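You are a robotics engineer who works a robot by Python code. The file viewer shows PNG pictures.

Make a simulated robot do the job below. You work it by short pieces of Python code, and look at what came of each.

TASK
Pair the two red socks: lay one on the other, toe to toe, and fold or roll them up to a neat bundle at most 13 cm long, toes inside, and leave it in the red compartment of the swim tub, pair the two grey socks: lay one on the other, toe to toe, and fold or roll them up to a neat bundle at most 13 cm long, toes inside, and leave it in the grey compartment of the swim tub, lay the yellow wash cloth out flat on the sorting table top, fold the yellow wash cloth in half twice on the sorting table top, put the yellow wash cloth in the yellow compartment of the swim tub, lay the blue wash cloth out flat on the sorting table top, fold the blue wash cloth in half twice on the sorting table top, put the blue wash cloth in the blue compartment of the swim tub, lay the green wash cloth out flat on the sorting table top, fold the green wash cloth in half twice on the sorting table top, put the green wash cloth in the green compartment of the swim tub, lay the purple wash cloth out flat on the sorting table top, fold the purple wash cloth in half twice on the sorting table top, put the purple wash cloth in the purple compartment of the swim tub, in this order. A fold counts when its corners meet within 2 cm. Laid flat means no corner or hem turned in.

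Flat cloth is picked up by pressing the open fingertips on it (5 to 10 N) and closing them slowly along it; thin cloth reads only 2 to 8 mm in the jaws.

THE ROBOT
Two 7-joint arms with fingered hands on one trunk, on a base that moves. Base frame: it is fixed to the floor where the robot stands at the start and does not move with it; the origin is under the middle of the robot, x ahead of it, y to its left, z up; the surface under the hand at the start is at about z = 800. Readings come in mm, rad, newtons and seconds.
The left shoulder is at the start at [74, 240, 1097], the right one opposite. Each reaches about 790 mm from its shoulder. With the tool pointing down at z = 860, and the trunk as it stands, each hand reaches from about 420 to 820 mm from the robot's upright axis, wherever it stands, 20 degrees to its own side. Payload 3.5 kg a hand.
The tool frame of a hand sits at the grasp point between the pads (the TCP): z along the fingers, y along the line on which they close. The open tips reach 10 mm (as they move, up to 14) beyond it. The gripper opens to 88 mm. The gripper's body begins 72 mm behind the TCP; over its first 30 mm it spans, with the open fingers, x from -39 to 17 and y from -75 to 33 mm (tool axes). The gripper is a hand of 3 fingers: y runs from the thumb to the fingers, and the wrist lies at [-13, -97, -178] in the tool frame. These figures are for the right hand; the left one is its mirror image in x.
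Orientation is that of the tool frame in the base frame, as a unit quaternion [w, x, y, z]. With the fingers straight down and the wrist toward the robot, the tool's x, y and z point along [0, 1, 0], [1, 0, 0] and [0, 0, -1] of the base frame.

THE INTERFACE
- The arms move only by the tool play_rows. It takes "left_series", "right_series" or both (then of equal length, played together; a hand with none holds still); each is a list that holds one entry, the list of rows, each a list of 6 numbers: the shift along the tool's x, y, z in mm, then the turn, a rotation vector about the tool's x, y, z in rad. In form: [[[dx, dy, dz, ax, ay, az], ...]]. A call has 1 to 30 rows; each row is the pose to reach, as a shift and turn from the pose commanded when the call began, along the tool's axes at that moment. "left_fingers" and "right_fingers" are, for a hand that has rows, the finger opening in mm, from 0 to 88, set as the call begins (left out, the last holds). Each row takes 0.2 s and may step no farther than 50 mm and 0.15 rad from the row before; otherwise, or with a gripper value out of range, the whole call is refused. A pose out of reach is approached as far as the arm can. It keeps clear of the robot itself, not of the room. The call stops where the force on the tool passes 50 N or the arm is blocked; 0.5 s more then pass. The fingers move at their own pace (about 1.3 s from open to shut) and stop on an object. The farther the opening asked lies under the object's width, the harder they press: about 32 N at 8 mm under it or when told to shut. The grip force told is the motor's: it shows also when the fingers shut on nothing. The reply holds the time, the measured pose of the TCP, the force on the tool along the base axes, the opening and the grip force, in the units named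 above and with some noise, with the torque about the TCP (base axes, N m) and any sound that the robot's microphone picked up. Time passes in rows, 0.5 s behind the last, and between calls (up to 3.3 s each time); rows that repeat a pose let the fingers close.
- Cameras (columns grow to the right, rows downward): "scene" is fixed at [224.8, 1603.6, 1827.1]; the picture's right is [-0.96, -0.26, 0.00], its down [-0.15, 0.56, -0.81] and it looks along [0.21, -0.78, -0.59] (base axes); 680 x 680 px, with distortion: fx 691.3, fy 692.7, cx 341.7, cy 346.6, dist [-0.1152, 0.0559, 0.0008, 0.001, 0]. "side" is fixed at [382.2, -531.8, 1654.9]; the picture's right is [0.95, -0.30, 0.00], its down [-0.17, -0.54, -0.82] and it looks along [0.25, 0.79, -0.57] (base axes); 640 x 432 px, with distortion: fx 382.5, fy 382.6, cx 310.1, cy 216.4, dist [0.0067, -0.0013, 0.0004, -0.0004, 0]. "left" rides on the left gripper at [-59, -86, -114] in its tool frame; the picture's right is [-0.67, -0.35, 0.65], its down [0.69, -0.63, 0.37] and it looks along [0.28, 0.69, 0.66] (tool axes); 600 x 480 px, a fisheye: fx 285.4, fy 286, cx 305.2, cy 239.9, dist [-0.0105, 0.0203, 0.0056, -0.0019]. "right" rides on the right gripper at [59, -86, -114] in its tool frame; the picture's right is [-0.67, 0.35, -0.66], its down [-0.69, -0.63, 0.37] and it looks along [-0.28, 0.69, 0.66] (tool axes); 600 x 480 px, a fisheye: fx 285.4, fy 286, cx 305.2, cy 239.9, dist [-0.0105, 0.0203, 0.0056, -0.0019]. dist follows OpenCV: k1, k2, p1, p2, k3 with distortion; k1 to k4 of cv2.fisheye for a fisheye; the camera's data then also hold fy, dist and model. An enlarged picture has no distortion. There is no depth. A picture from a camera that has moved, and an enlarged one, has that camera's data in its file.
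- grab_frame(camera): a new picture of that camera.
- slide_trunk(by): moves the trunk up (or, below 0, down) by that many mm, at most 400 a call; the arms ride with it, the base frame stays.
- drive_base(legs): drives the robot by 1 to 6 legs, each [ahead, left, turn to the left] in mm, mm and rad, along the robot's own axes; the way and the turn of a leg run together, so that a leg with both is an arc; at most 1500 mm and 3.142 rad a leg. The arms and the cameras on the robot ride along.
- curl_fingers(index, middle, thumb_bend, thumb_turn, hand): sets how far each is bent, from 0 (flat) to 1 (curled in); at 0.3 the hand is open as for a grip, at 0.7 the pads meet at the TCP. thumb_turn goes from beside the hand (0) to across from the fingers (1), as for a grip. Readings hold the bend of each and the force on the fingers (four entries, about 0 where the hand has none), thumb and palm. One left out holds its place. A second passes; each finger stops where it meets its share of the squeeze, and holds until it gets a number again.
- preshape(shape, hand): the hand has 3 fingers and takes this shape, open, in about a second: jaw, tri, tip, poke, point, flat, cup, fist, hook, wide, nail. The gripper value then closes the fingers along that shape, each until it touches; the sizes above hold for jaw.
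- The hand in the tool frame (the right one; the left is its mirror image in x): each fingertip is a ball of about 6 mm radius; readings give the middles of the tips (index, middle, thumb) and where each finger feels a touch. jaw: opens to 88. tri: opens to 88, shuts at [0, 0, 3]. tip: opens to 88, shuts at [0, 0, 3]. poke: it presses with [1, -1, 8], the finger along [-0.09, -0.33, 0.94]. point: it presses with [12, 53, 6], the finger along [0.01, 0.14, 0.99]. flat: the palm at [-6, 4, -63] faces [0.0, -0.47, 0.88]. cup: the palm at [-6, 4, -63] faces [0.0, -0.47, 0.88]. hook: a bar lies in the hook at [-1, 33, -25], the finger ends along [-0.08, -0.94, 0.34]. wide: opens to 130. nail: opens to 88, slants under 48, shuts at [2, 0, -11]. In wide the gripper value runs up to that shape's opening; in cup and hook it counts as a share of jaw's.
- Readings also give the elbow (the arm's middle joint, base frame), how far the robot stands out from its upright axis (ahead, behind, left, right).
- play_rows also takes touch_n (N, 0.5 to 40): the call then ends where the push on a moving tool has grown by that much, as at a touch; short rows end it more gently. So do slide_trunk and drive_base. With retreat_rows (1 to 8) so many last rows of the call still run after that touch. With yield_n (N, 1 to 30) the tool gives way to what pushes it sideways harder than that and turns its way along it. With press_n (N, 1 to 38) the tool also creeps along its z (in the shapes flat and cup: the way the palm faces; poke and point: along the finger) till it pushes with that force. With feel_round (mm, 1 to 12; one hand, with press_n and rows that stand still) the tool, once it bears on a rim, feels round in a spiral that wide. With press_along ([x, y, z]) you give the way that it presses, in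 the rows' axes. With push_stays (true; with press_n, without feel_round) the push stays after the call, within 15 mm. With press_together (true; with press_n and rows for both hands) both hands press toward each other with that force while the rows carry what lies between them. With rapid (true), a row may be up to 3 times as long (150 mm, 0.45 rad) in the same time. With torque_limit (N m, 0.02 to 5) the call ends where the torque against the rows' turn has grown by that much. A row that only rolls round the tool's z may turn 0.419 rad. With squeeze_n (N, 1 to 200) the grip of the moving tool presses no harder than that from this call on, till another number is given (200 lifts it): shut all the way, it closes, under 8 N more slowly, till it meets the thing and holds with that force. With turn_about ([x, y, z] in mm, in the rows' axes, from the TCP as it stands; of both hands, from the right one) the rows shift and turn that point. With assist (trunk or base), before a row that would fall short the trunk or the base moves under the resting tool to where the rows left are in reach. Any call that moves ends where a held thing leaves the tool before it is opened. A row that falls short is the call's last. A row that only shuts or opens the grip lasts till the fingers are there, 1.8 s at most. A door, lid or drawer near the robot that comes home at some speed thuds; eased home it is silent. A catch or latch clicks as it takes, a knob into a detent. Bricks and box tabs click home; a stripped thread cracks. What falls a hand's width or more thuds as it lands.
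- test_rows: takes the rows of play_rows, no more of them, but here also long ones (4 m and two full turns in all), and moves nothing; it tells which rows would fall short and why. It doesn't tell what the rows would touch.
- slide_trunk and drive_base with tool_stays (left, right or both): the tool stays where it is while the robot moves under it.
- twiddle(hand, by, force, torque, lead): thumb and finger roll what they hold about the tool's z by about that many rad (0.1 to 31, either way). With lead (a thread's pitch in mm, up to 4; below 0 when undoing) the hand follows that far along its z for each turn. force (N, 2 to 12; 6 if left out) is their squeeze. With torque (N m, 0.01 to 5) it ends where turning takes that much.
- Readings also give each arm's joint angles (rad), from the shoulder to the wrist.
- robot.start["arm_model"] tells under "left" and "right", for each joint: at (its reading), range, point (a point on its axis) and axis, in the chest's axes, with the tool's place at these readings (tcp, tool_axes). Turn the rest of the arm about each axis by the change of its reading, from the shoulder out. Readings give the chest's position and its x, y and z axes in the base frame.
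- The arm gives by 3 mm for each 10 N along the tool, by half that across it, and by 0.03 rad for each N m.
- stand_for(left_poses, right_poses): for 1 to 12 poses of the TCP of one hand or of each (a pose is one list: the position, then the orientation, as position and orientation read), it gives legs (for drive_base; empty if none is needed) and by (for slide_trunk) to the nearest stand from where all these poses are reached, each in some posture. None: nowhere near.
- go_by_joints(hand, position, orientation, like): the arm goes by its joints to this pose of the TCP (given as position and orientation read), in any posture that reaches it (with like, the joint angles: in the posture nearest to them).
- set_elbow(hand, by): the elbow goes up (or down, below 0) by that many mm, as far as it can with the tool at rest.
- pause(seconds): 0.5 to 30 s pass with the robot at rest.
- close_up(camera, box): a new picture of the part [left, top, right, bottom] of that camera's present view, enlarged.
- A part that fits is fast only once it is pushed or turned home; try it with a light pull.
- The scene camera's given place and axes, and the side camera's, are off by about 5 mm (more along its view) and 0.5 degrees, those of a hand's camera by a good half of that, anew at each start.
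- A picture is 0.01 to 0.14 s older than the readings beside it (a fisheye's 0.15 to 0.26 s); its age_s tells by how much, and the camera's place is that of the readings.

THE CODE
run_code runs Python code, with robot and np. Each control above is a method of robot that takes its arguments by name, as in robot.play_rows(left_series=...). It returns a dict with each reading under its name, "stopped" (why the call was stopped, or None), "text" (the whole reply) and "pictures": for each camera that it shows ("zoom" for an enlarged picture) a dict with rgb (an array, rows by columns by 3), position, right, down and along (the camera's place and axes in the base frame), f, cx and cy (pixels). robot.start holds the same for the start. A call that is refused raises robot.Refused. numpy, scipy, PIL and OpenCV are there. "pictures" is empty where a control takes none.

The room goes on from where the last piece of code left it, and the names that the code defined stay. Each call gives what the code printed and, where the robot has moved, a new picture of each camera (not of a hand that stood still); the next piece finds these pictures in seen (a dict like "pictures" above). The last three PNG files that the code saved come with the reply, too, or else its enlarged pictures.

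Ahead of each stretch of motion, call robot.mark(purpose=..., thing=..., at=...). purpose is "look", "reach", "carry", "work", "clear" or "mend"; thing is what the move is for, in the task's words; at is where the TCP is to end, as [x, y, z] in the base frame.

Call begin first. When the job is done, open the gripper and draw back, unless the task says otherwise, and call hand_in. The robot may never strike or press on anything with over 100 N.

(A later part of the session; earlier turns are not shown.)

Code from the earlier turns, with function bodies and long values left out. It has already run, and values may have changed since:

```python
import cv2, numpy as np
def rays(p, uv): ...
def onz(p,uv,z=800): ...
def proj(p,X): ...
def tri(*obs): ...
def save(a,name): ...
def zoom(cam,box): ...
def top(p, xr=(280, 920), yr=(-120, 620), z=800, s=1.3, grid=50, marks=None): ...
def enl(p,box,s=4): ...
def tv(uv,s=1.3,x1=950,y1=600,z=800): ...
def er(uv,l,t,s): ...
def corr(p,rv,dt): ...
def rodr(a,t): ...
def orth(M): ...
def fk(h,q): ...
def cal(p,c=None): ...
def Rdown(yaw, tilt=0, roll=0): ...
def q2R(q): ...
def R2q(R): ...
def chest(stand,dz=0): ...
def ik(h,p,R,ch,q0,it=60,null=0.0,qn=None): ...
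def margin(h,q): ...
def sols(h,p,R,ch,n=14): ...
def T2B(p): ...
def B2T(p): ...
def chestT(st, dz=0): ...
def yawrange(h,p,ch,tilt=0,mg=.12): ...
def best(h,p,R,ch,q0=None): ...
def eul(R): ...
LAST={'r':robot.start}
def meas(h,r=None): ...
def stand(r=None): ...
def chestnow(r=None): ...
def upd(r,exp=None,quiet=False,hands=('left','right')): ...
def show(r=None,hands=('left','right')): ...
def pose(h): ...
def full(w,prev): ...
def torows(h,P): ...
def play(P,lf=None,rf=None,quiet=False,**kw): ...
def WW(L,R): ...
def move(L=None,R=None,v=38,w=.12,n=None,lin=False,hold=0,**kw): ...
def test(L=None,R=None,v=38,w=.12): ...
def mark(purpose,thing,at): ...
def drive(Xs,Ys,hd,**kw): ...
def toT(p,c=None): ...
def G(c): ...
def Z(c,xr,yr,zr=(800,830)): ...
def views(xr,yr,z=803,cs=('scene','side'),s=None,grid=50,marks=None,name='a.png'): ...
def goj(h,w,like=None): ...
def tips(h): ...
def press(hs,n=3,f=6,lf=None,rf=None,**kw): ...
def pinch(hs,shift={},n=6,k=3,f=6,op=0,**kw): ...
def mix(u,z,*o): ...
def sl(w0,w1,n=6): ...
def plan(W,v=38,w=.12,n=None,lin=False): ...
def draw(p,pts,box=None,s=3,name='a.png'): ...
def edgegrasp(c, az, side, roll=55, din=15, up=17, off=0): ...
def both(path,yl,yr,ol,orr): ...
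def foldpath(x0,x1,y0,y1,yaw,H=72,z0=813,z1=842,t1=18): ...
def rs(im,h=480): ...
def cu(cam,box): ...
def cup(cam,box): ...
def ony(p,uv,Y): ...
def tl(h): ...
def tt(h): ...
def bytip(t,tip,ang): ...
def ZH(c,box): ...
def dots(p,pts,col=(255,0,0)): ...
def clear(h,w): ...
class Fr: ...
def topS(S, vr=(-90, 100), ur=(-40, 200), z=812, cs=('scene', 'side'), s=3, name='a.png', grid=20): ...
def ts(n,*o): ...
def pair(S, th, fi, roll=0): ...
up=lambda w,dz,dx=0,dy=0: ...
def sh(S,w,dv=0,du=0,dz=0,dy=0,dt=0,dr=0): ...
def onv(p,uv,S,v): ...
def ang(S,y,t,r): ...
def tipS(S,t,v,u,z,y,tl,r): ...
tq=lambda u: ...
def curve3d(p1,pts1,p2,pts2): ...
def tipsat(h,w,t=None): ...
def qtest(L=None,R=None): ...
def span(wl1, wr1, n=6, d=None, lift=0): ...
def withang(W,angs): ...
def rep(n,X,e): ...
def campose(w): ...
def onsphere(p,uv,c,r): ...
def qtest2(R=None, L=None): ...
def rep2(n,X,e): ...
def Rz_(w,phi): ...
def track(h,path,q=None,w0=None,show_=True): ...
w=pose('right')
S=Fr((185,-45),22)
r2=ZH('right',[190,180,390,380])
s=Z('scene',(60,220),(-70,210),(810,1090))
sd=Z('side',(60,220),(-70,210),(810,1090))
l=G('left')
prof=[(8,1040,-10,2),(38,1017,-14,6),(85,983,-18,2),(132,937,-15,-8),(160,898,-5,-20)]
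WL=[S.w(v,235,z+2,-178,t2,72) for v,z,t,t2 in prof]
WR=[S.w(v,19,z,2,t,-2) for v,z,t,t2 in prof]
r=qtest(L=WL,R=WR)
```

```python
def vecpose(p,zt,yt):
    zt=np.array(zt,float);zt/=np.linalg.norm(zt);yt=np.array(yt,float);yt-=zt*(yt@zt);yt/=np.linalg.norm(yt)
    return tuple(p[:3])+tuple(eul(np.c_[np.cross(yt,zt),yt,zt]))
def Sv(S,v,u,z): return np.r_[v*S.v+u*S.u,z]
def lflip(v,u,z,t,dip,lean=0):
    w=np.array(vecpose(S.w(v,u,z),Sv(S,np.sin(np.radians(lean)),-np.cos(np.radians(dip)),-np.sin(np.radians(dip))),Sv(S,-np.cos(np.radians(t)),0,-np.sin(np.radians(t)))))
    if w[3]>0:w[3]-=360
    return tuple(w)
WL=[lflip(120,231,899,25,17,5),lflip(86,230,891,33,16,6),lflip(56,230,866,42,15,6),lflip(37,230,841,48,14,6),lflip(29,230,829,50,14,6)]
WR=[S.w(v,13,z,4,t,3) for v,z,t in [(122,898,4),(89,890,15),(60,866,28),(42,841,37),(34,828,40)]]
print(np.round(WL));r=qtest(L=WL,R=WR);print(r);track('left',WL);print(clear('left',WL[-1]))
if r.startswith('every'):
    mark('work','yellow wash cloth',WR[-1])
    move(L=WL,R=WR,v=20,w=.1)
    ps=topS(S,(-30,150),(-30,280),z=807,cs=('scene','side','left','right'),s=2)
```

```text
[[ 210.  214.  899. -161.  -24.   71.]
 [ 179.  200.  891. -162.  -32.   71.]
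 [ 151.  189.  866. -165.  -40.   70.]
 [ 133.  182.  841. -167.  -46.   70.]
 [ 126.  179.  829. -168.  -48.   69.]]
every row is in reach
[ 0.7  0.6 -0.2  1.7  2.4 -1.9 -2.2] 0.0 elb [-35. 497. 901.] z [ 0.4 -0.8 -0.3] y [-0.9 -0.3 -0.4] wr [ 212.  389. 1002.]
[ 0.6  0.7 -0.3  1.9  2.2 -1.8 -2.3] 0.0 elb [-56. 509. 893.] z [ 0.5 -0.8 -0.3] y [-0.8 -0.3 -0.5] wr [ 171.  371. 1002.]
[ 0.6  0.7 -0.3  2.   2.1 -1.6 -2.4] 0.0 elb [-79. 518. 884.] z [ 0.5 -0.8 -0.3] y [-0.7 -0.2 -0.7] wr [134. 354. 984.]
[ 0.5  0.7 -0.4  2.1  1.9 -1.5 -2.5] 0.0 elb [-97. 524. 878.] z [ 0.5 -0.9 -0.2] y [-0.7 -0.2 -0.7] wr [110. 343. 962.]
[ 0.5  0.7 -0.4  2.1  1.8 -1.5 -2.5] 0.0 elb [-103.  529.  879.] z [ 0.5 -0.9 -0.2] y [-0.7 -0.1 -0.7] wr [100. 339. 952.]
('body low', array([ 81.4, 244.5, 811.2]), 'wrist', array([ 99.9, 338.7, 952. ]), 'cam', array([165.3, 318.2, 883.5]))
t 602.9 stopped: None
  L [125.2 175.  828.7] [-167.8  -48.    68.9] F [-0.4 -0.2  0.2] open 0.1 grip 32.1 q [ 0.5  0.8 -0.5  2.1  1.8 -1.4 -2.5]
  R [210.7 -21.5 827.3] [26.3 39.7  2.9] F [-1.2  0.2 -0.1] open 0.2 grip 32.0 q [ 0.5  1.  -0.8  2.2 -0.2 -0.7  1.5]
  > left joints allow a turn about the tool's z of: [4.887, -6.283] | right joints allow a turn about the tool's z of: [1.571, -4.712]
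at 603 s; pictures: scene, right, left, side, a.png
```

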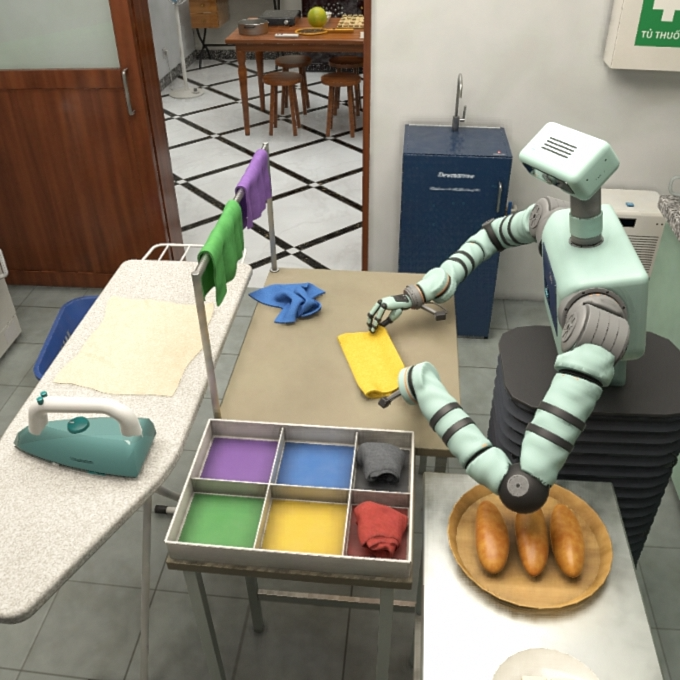

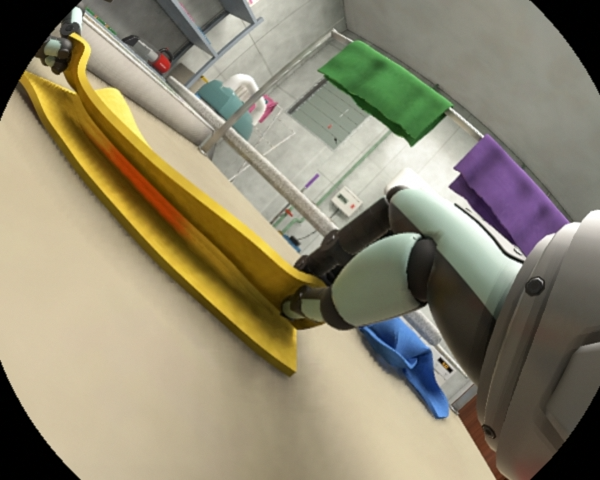

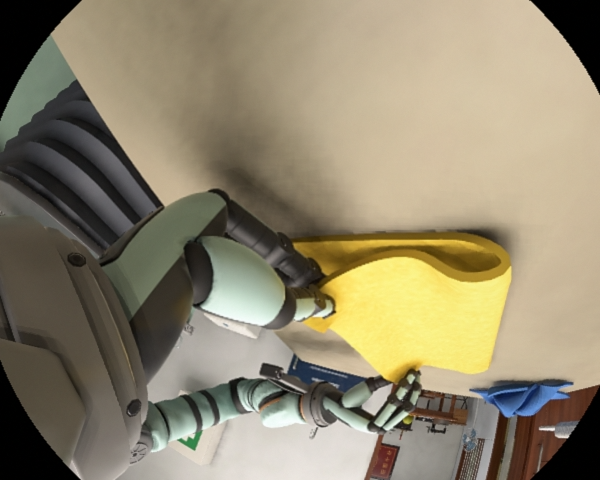

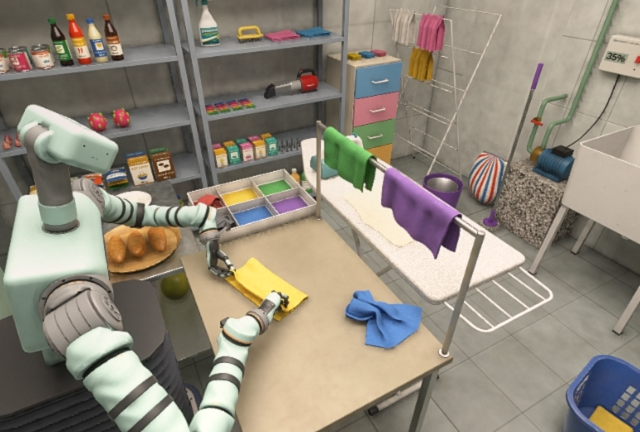

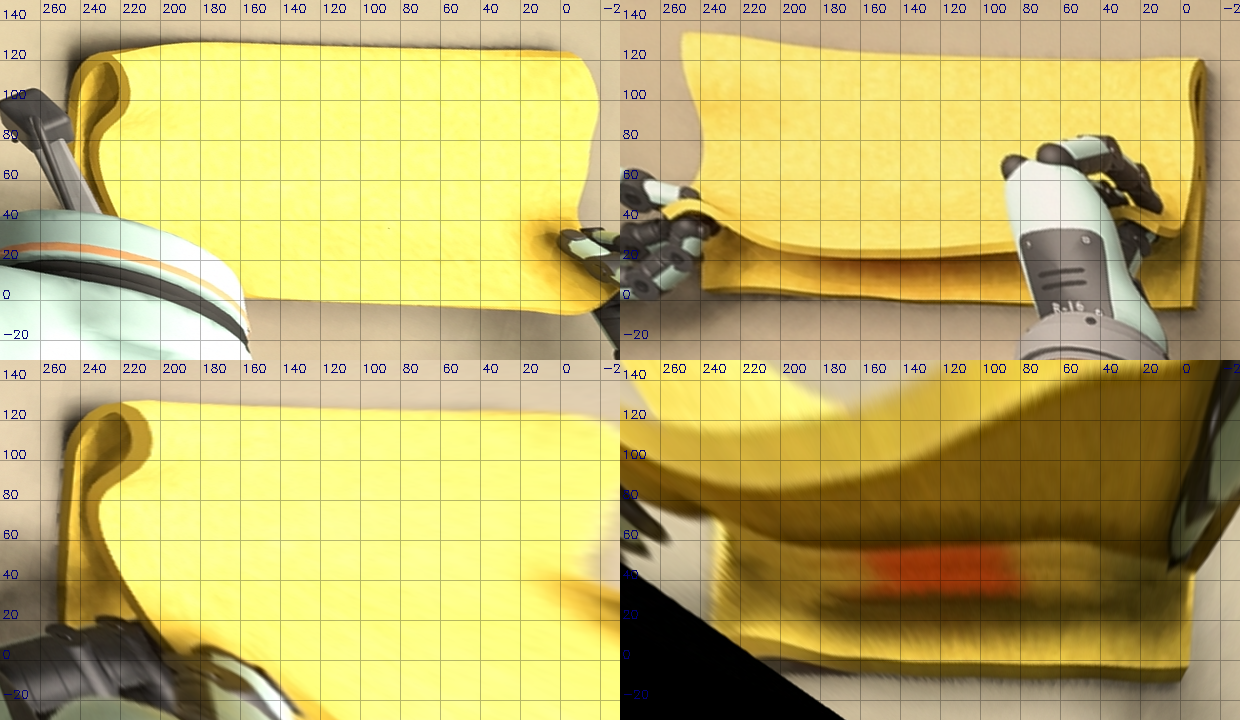

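```python
wl,wr=pose('left'),pose('right')
WL=[sh(S,wl,-1,3,4),sh(S,wl,-8,28,8),sh(S,wl,-10,48,40),S.w(10,280,915,-135,-22,40)]
WR=[sh(S,wr,-2,0,2),sh(S,wr,-24,0,7),sh(S,wr,-42,-8,40,0,-6),S.w(-20,-15,905,15,22,0)]
r=qtest(L=WL,R=WR);print(r)
if r.startswith('every'):
    mark('clear','yellow wash cloth',WR[-1])
    move(L=WL[:1],R=WR[:1],n=2,hold=1,lf=24,rf=24,quiet=True)
    move(L=WL[1:],R=WR[1:],v=26)
    ps=topS(S,(-30,150),(-30,280),z=807,cs=('scene','side','left','right'),s=2)
```

```text
left hand would fall short: row 15, 16, 17, 18, 19, 20, 21 (row 15: joint 4 at its end (1 is at the shoulder); short by 2.0 mm and 0.087 rad; another posture of the arm reaches the last pose; with assist the robot looks for a place from which the rows are in reach)
at 603 s; pictures: scene, side
```

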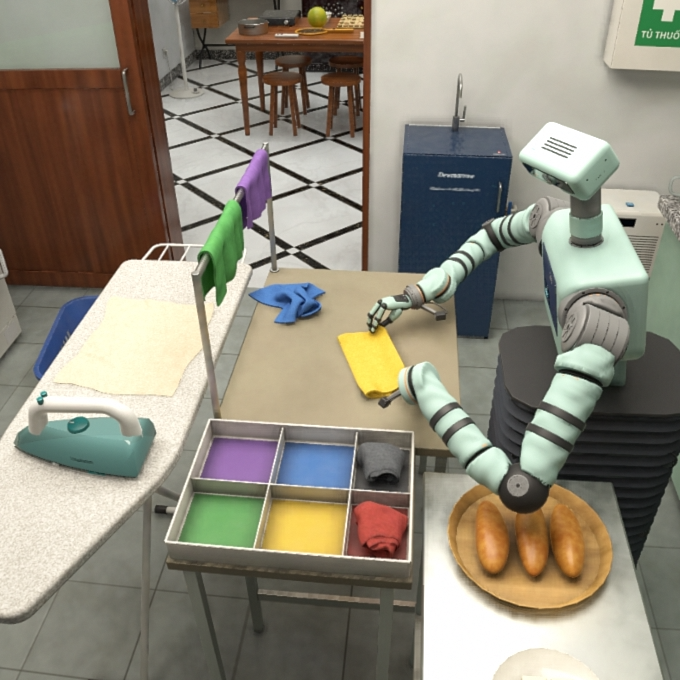

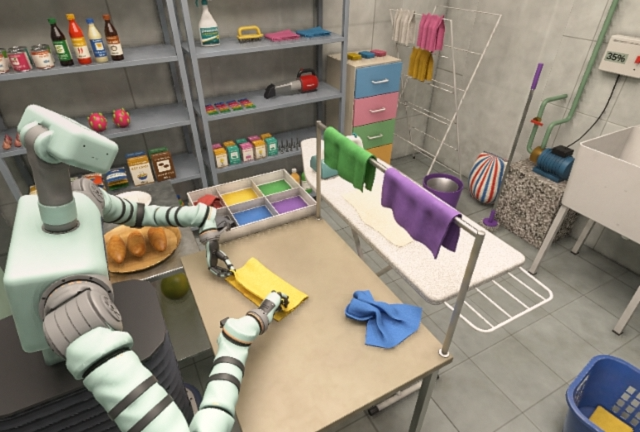

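```python
WL=[sh(S,wl,-1,3,4),sh(S,wl,-8,28,8),sh(S,wl,0,42,42),S.w(65,245,915,-145,-25,45)]
r=qtest(L=WL,R=WR);print(r)
if r.startswith('every'):
    mark('clear','yellow wash cloth',WR[-1])
    move(L=WL[:1],R=WR[:1],n=2,hold=1,lf=24,rf=24,quiet=True)
    move(L=WL[1:],R=WR[1:],v=26)
    ps=topS(S,(-30,150),(-30,280),z=807,cs=('scene','side','left','right'),s=2)
```

```text
every row is in reach
t 608.1 stopped: None
  L [153.8 209.  914.1] [-122.8  -25.2   45.1] F [ 0.6 -0.3  0.4] open 23.6 grip 0.0 q [ 0.9  1.  -0.6  2.3  1.6 -1.5 -0.8]
  R [173.  -68.4 904.6] [37.  22.   0.3] F [-0.4 -0.7 -0.1] open 25.9 grip 0.1 q [ 0.9  1.5 -0.9  2.4  0.7 -0.6  1.1]
  > left joints allow a turn about the tool's z of: [4.189, -1.92] | right joints allow a turn about the tool's z of: [1.222, -0.175]
at 608 s; pictures: scene, right, left, side, a.png
```

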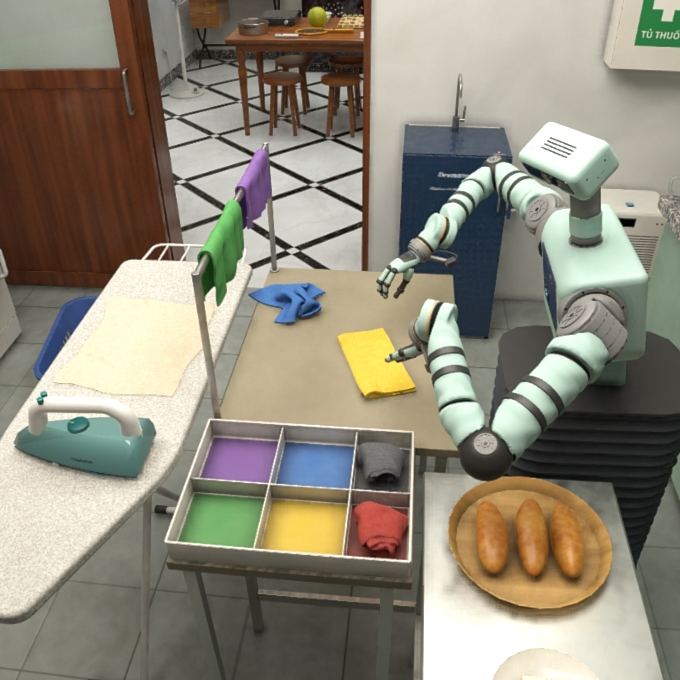

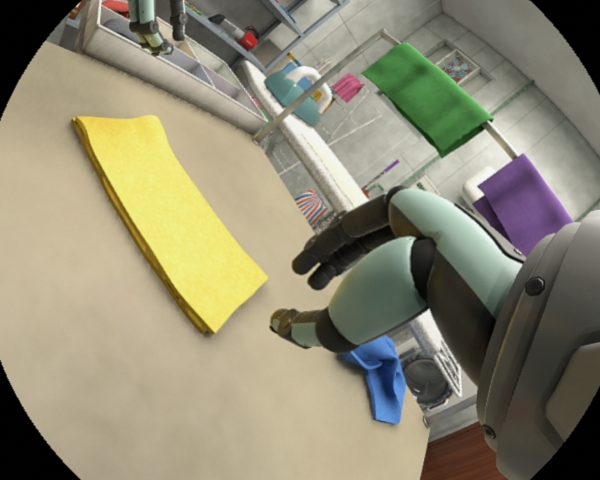

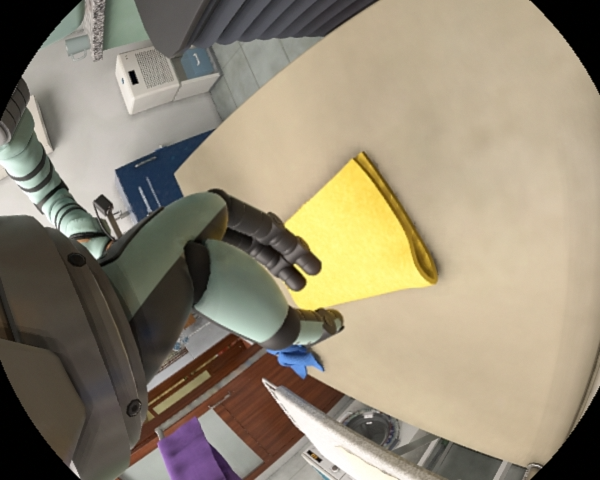

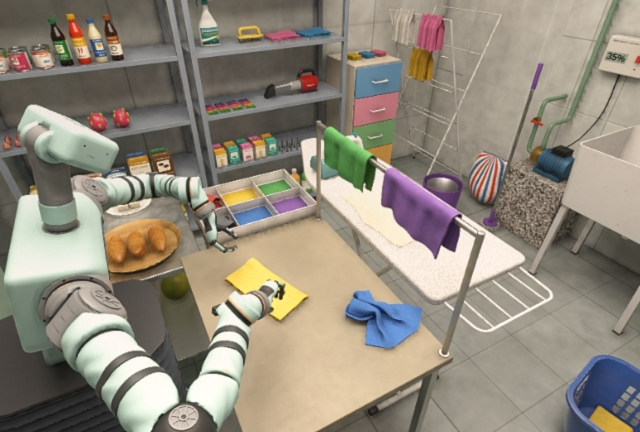

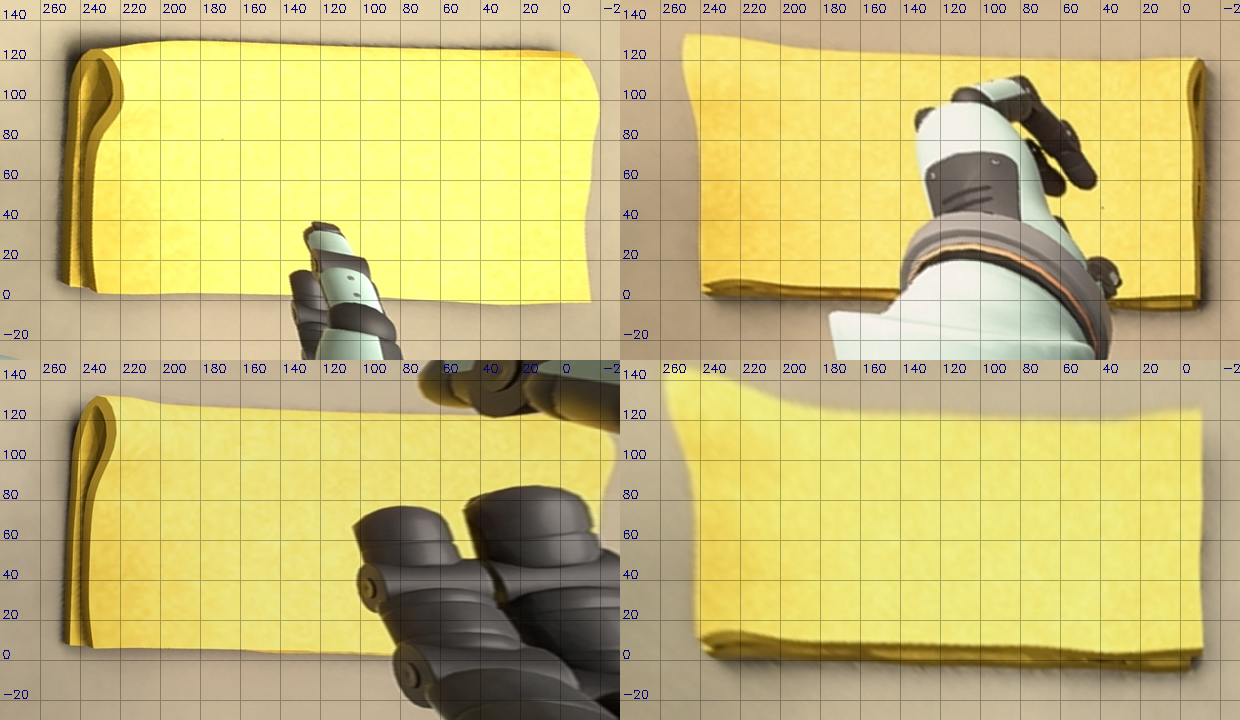

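```python
S=Fr(tuple(S.w(0,0,0)[:2]),20.3)
vc,uc=S.inv(Fr((185,-45),22).w(63,115.5,0)[:3]);print(vc,uc)
PL_=[S.w(vc,185,880,-110,-10,18),S.w(vc,uc,826,-90,2,0)]
print(qtest(L=PL_))
LL=[S.w(vc+20,uc-5,870,-90,0,0),S.w(110,100,950,-90,0,0),S.w(110,145,900,-90,22,0),S.w(110,170,838,-90,45,0),S.w(110,215,880,-90,40,0)]
print(qtest2(L=PL_+LL));track('left',PL_+LL)
RR=[S.w(-10,40,900,55,10,-35),S.w(12,108,890,90,0,-70),S.w(62,108,872,90,0,-70),S.w(62,102,845,90,-30,-70),vecpose(S.w(62,98,830),Sv(S,.92,-.25,-.3),Sv(S,0,.55,-.83)),vecpose(S.w(25,98,845),Sv(S,.92,-.25,-.3),Sv(S,0,.55,-.83))]
print(qtest2(R=RR));track('right',RR);print(np.round(RR));print([clear('right',w)[5].round(0) for w in RR])
```

```text
59.54581999569093 117.31813722115082
every row is in reach
every row is in reach
[ 1.3  0.8 -1.1  2.   1.6 -1.4  0.1] 0.0 elb [  56.  490. 1046.] z [ 0.3  0.2 -0.9] y [ 0.  -1.  -0.2] wr [ 134.  214. 1068.]
[ 1.2  0.6 -1.   1.7  1.5 -1.2  0.3] 0.0 elb [ 54. 446. 984.] z [ 0. -0. -1.] y [ 0.3 -0.9  0. ] wr [ 177.  187. 1001.]
[ 1.3  0.6 -1.   1.7  1.6 -1.3  0.3] 0.0 elb [  70.  438. 1015.] z [ 0.  0. -1.] y [ 0.3 -0.9  0. ] wr [ 199.  183. 1048.]
[ 1.5  0.6 -0.9  1.5  1.8 -1.4  0.3] 0.0 elb [  86.  420. 1058.] z [ 0.  0. -1.] y [ 0.3 -0.9  0. ] wr [ 232.  182. 1128.]
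[ 1.   0.7 -0.7  1.8  1.6 -1.  -0. ] 0.0 elb [ 17. 496. 963.] z [ 0.1 -0.3 -0.9] y [ 0.3 -0.9  0.4] wr [ 196.  281. 1029.]
[ 0.5  0.5 -0.3  1.7  1.9 -0.9 -0.8] 0.0 elb [-82. 462. 850.] z [ 0.2 -0.7 -0.7] y [ 0.2 -0.7  0.7] wr [174. 339. 895.]
[ 0.5  0.6 -0.3  1.8  1.9 -1.  -0.6] 0.0 elb [-84. 503. 872.] z [ 0.2 -0.6 -0.8] y [ 0.3 -0.7  0.6] wr [160. 376. 954.]
every row is in reach
[ 0.8  1.2 -0.7  2.4  0.9 -1.   0.3] 0.0 elb [ -61. -372. 1005.] z [ 0.6 -0.  -0.8] y [0.2 0.9 0.2] wr [  42. -106. 1034.]
[ 0.6  1.  -0.8  2.3  0.6 -0.5 -0.7] 0.0 elb [ -77. -349.  944.] z [ 0.9  0.3 -0.3] y [-0.3  0.9  0. ] wr [ 40. -87. 963.]
[ 0.7  0.9 -0.9  2.1  0.7 -0.4 -0.8] 0.0 elb [ -46. -324.  939.] z [ 0.9  0.3 -0.3] y [-0.3  0.9  0. ] wr [ 87. -70. 945.]
[ 0.8  0.8 -0.9  2.2  0.7 -1.  -0.9] 0.0 elb [ -26. -298.  930.] z [ 0.9  0.2 -0.3] y [-0.3  0.8 -0.5] wr [ 72. -29. 957.]
[ 1.   0.7 -1.1  2.1  0.8 -1.4 -0.9] 0.0 elb [  12. -266.  946.] z [ 0.9  0.1 -0.3] y [-0.3  0.5 -0.8] wr [ 70.  15. 968.]
[ 0.9  0.8 -1.1  2.3  0.9 -1.6 -0.9] 0.0 elb [   1. -281.  947.] z [ 0.9  0.1 -0.3] y [-0.3  0.5 -0.8] wr [ 36.   2. 983.]
[[162. -11. 900.  75.  10. -35.]
 [159.  60. 890. 110.   0. -70.]
 [206.  78. 872. 110.   0. -70.]
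 [208.  72. 845. 110. -30. -70.]
 [209.  68. 830. 120. -54. -60.]
 [174.  56. 845. 120. -54. -60.]]
[array([ 28., -74., 944.]), array([ 69., -64., 874.]), array([116., -47., 856.]), array([117., -50., 874.]), array([122., -36., 903.]), array([ 87., -49., 918.])]
at 608 s; pictures: scene, side
```

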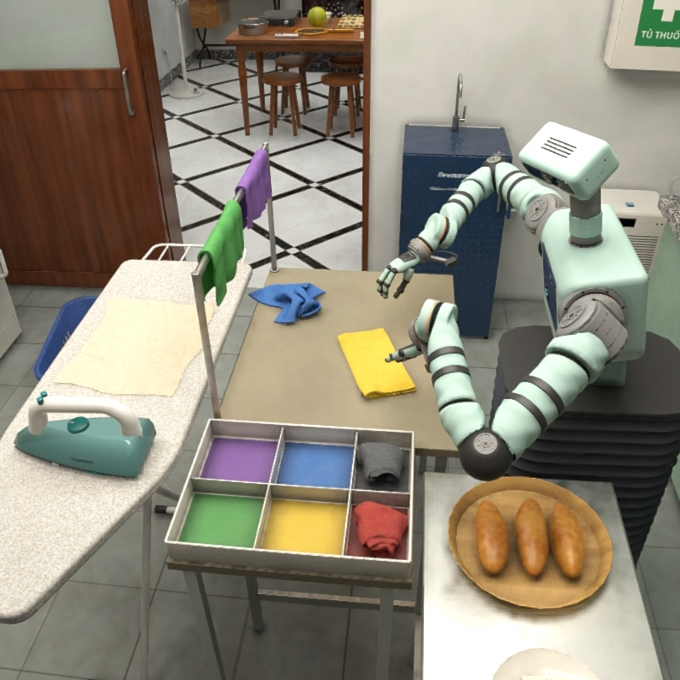

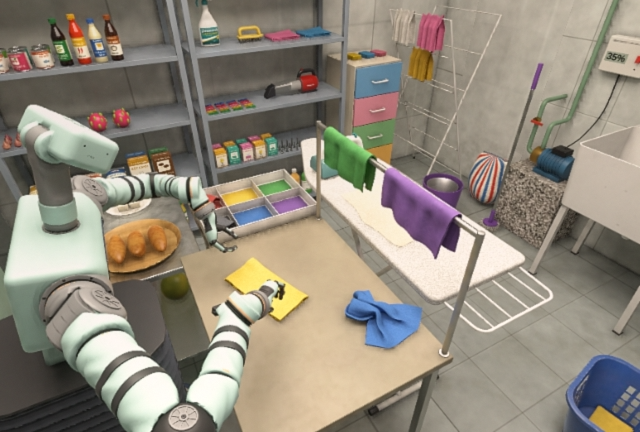

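```python
mark('reach','yellow wash cloth',PL_[-1])
move(L=PL_,lf=70,w=.13,hold=1)
print([np.r_[S.inv(t),t[2]].round(1) for t in tips('left')])
ps=topS(S,(-30,150),(-30,280),z=807,cs=('side','right'),s=2)
```

```text
t 611.7 stopped: None
  L [202.1  85.1 826.7] [-69.7   1.8   0.2] F [-0.3 -0.1  0. ] open 71.6 grip 0.0 q [ 1.   0.5 -0.8  1.7  1.4 -1.4  0.3]
  > left joints allow a turn about the tool's z of: [4.189, -1.92]
[array([ 56.6,  74.5, 825.2]), array([ 70.6,  74.6, 823.9]), array([ 61. , 156.9, 822.5])]
at 612 s; pictures: scene, left, side, a.png
```

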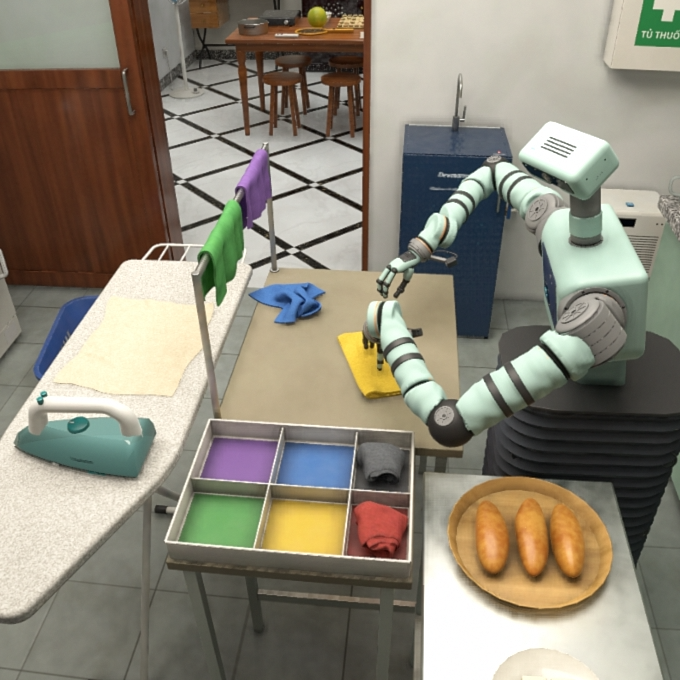

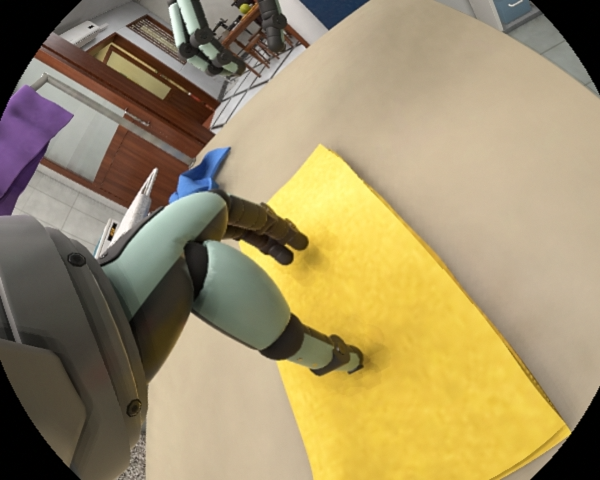

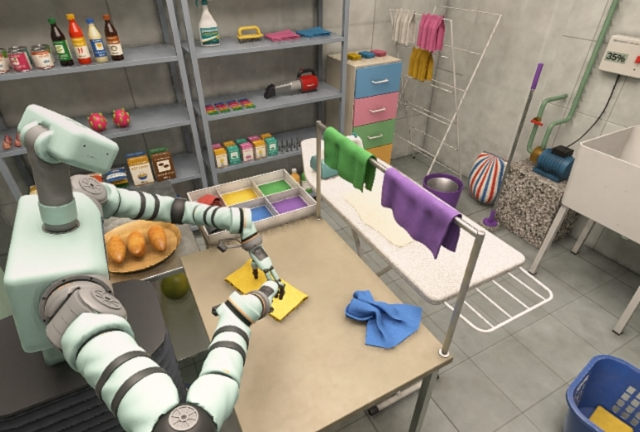

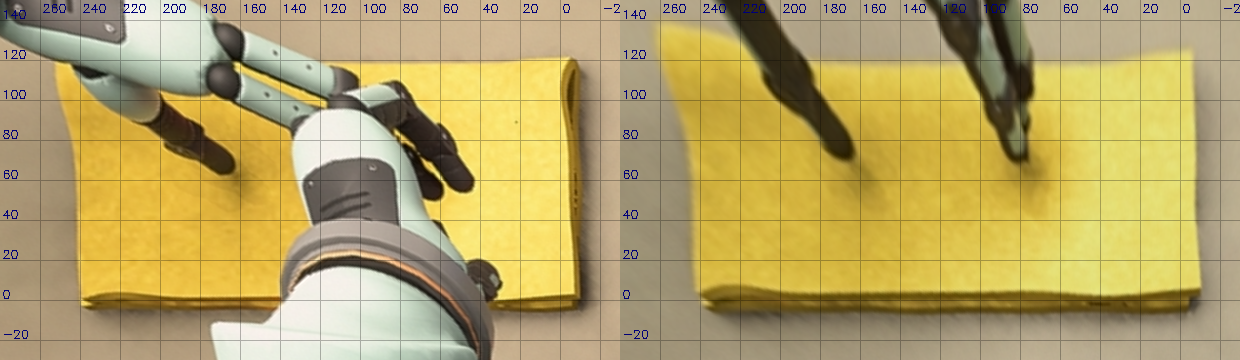

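```python
w=S.w(58,118.5,819,-90,2,0)
move(L=[w],n=2,quiet=True)
press(['left'],n=3,f=9,quiet=True)
print([np.r_[S.inv(t),t[2]].round(1) for t in tips('left')])
pinch(['left'],n=6,f=8,quiet=True)
pinch(['left'],n=7,f=4,shift={'left':-2})
print([np.r_[S.inv(t),t[2]].round(1) for t in tips('left')],tt('left'))
ps=topS(S,(-30,150),(-30,280),z=807,cs=('side','right','scene','left'),s=2)
```

```text
[array([ 53.1,  77.9, 814. ]), array([ 67.1,  77.9, 812.7]), array([ 58.7, 161.7, 811.8])]
t 617.5 stopped: None
  L [198.3  89.2 818. ] [-69.7   1.9   0.1] F [-0.  -0.1  4. ] open 0.1 grip 31.6 q [ 1.   0.5 -0.8  1.7  1.4 -1.4  0.3]
  > left joints allow a turn about the tool's z of: [4.189, -1.92]
[array([ 54.7, 121.8, 815.9]), array([ 68.7, 117.7, 814. ]), array([ 60.6, 136.1, 813.6])] [[ -4.4  -0.7   2.1]
 [  9.6   3.4   4.1]
 [  1.5 -15.    3.9]]
at 617 s; pictures: scene, left, side, a.png
```

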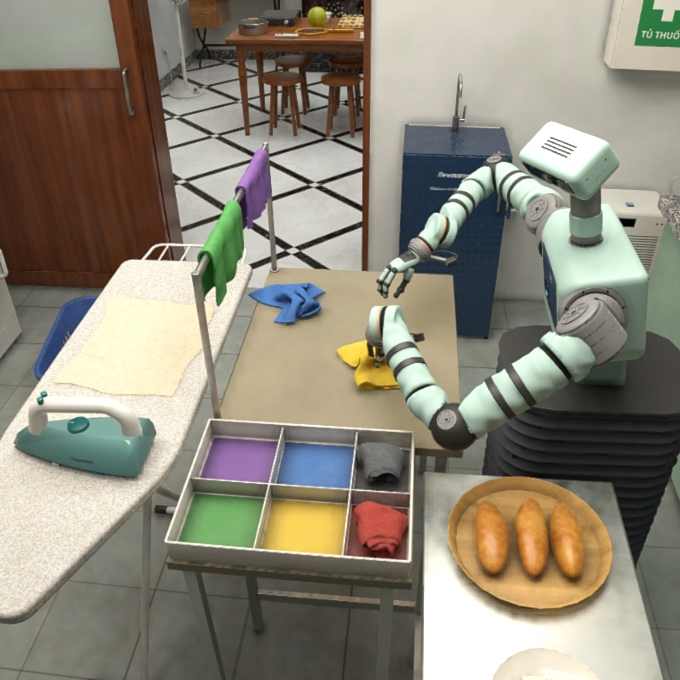

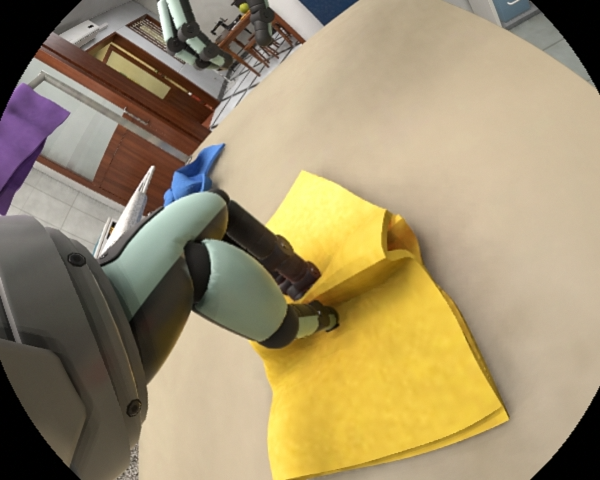

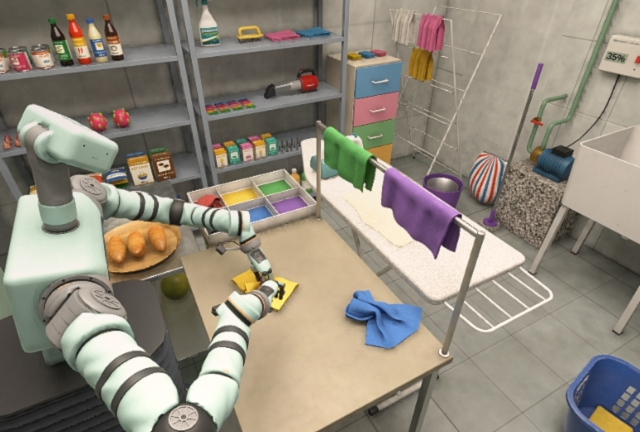

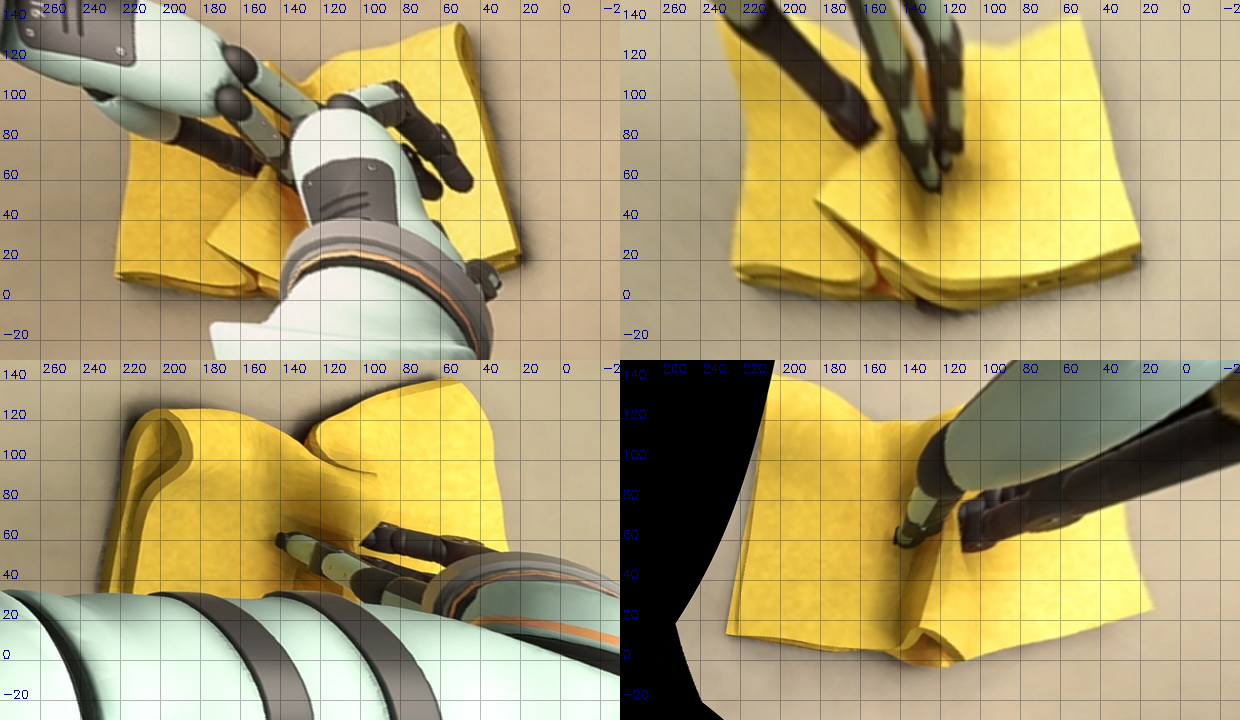

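```python
WL=[S.w(62,112,860,-90,0,0),S.w(80,70,925,-90,0,0),S.w(98,10,950,-90,0,0)]
WR=[S.w(-24,-8,905,38,14,-22),S.w(-22,5,898,65,5,-50),S.w(-12,18,892,90,0,-70)]
r=qtest(L=WL,R=WR);print(r)
if r.startswith('every'):
    mark('work','yellow wash cloth',WL[-1])
    move(L=WL,R=WR,rf=76,v=28,w=.125,hold=1)
    r2=ZH('right',[130,110,390,370]);l2=ZH('left',[240,170,500,430]);sd=Z('side',(200,330),(-50,40),(830,960))
    save(np.concatenate([r2['rgb'],l2['rgb']],1),'a.png');save(sd['rgb'],'b.png')
```

```text
every row is in reach
t 621.0 stopped: None
  L [273.8  -3.7 948.2] [-69.7   0.1   0.3] F [ 0.5  0.2 -0.9] open 0.1 grip 32.5 q [ 1.5  0.3 -0.8  1.2  1.6 -1.5  0.3]
  R [167.  -32.  891.8] [110.6  -0.  -69.7] F [-0.  -0.7  0.3] open 78.7 grip 0.0 q [ 0.7  1.4 -0.9  2.3 -0.2 -0.1  0.1]
  > left joints allow a turn about the tool's z of: [0.698, -1.92] | right joints allow a turn about the tool's z of: [2.094, -2.618]
at 622 s; pictures: scene, right, left, side, a.png, b.png
```

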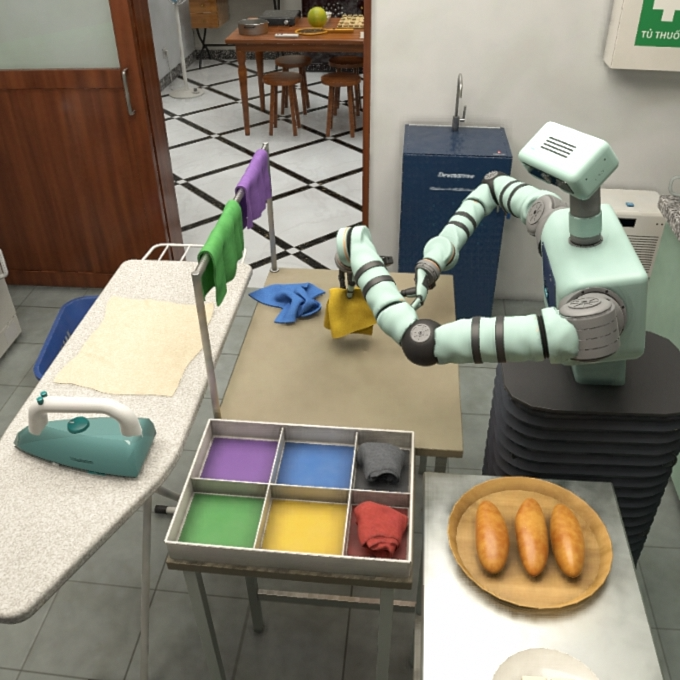

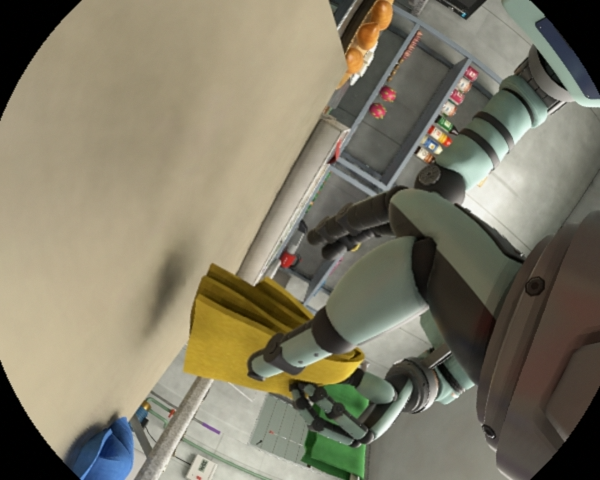

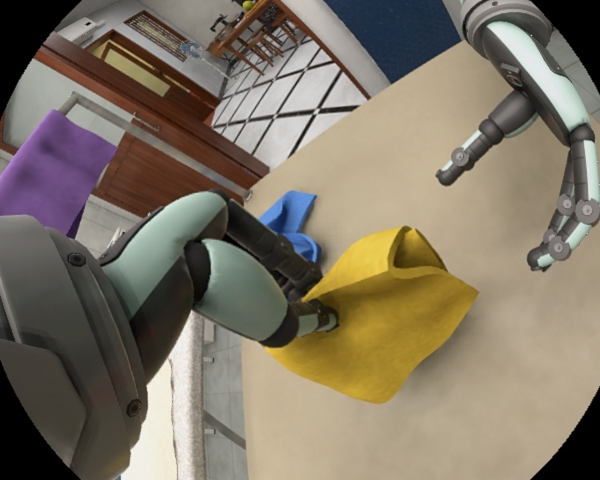

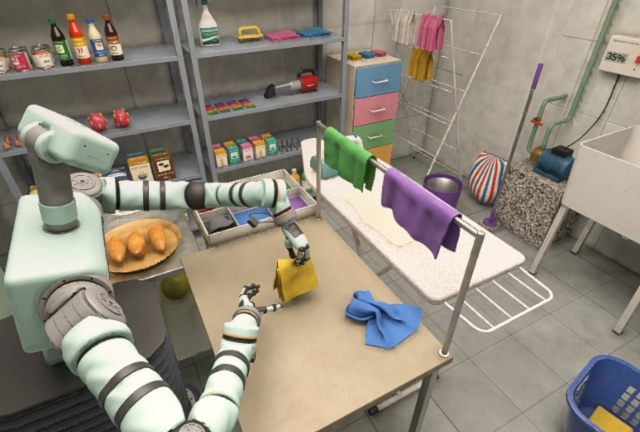

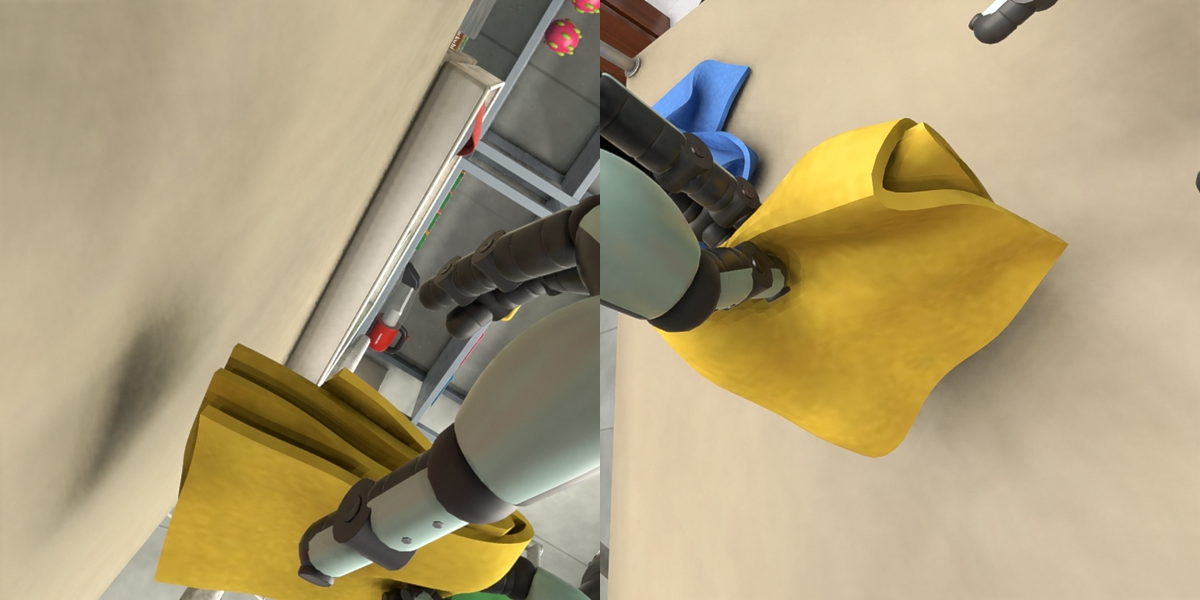

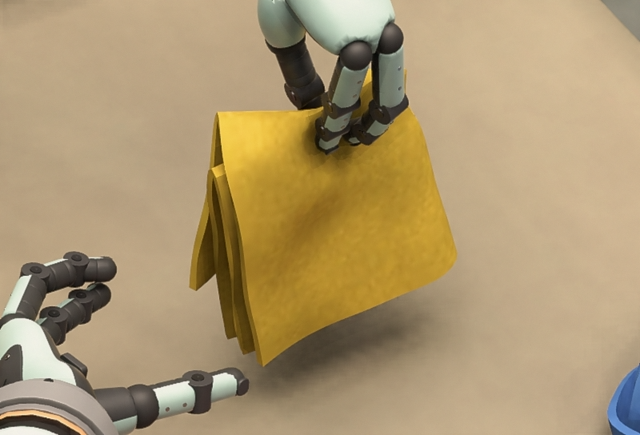

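```python
rep('f-outer',*tri((r2,(203,410)),(sd,(262,366))))
rep('f-inner',*tri((r2,(220,371)),(sd,(244,353))))
rep('t-inner',*tri((r2,(237,346)),(sd,(229,338))))
rep('t-outer',*tri((r2,(343,370)),(sd,(192,289)),(l2,(466,243))))
rep('outer spine',*tri((sd,(218,112)),(l2,(278,188))))
rep('inner spine',*tri((sd,(216,166)),(l2,(325,125))))
rep('f far',*tri((sd,(456,265)),(r2,(157,580))))
print([np.r_[S.inv(t),t[2]].round(1) for t in tips('left')])
s=Z('scene',(200,330),(-50,40),(830,960));save(s['rgb'],'a.png')
```

```text
f-outer [ 37.6   6.9 836.6] [1.0, 1.0]
f-inner [ 40.4  23.3 831.8] [1.5, 1.5]
t-inner [ 43.3  37.2 829.9] [1.5, 1.5]
t-outer [ 30.4  45.5 869.2] [1.2, 1.5, 1.1]
outer spine [ 52.6  41.8 968.1] [0.6, 0.6]
inner spine [ 36.5  28.2 953.6] [1.2, 1.2]
f far [143.8 -24.7 846.8] [1.2, 1.2]
[array([ 93.2,   8.6, 946.1]), array([106.4,   5.7, 943.7]), array([ 99.6,  24.1, 945.3])]
at 622 s; pictures: a.png
```

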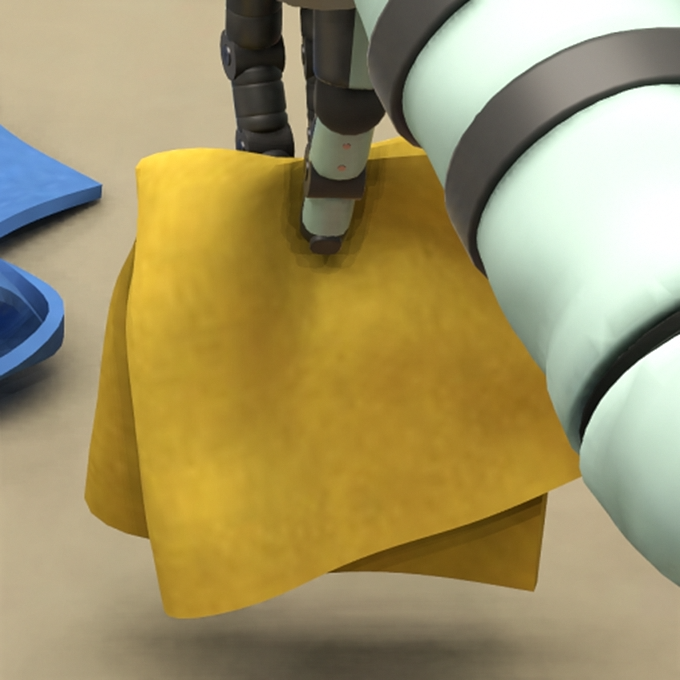

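```python
W=[S.w(54,26,885,90,0,-70)]
r=qtest(R=W);print(r)
if r.startswith('every'):
    mark('work','yellow wash cloth',W[-1])
    move(R=W,v=24,rf=60,quiet=True)
    print([np.r_[S.inv(t),t[2]].round(0) for t in tips('right')])
    play({'right':np.repeat(pose('right')[None],10,0)},rf=0,squeeze_n=2)
    print(tt('right'))
    r2=ZH('right',[170,170,390,390]);l2=ZH('left',[340,190,520,370]);sd=Z('side',(200,330),(-50,40),(830,960))
    save(np.concatenate([r2['rgb'],l2['rgb']],1),'a.png');save(sd['rgb'],'b.png')
```

```text
every row is in reach
[array([ 53.,  61., 879.]), array([ 58.,  60., 893.]), array([ 53., -10., 884.])]
t 626.7 stopped: None
  R [223.7  -3.6 884.2] [110.6  -0.  -69.7] F [ 1.3 -0.3  0.5] open 3.1 grip 1.7 q [ 1.   1.3 -1.1  2.1 -0.2 -0.1  0.1]
  > right joints allow a turn about the tool's z of: [1.92, -2.618]
[[  5.2   5.    3.8]
 [ -9.9   3.3   4.8]
 [ -0.9 -18.6   3.4]]
at 627 s; pictures: scene, right, side, a.png, b.png
```

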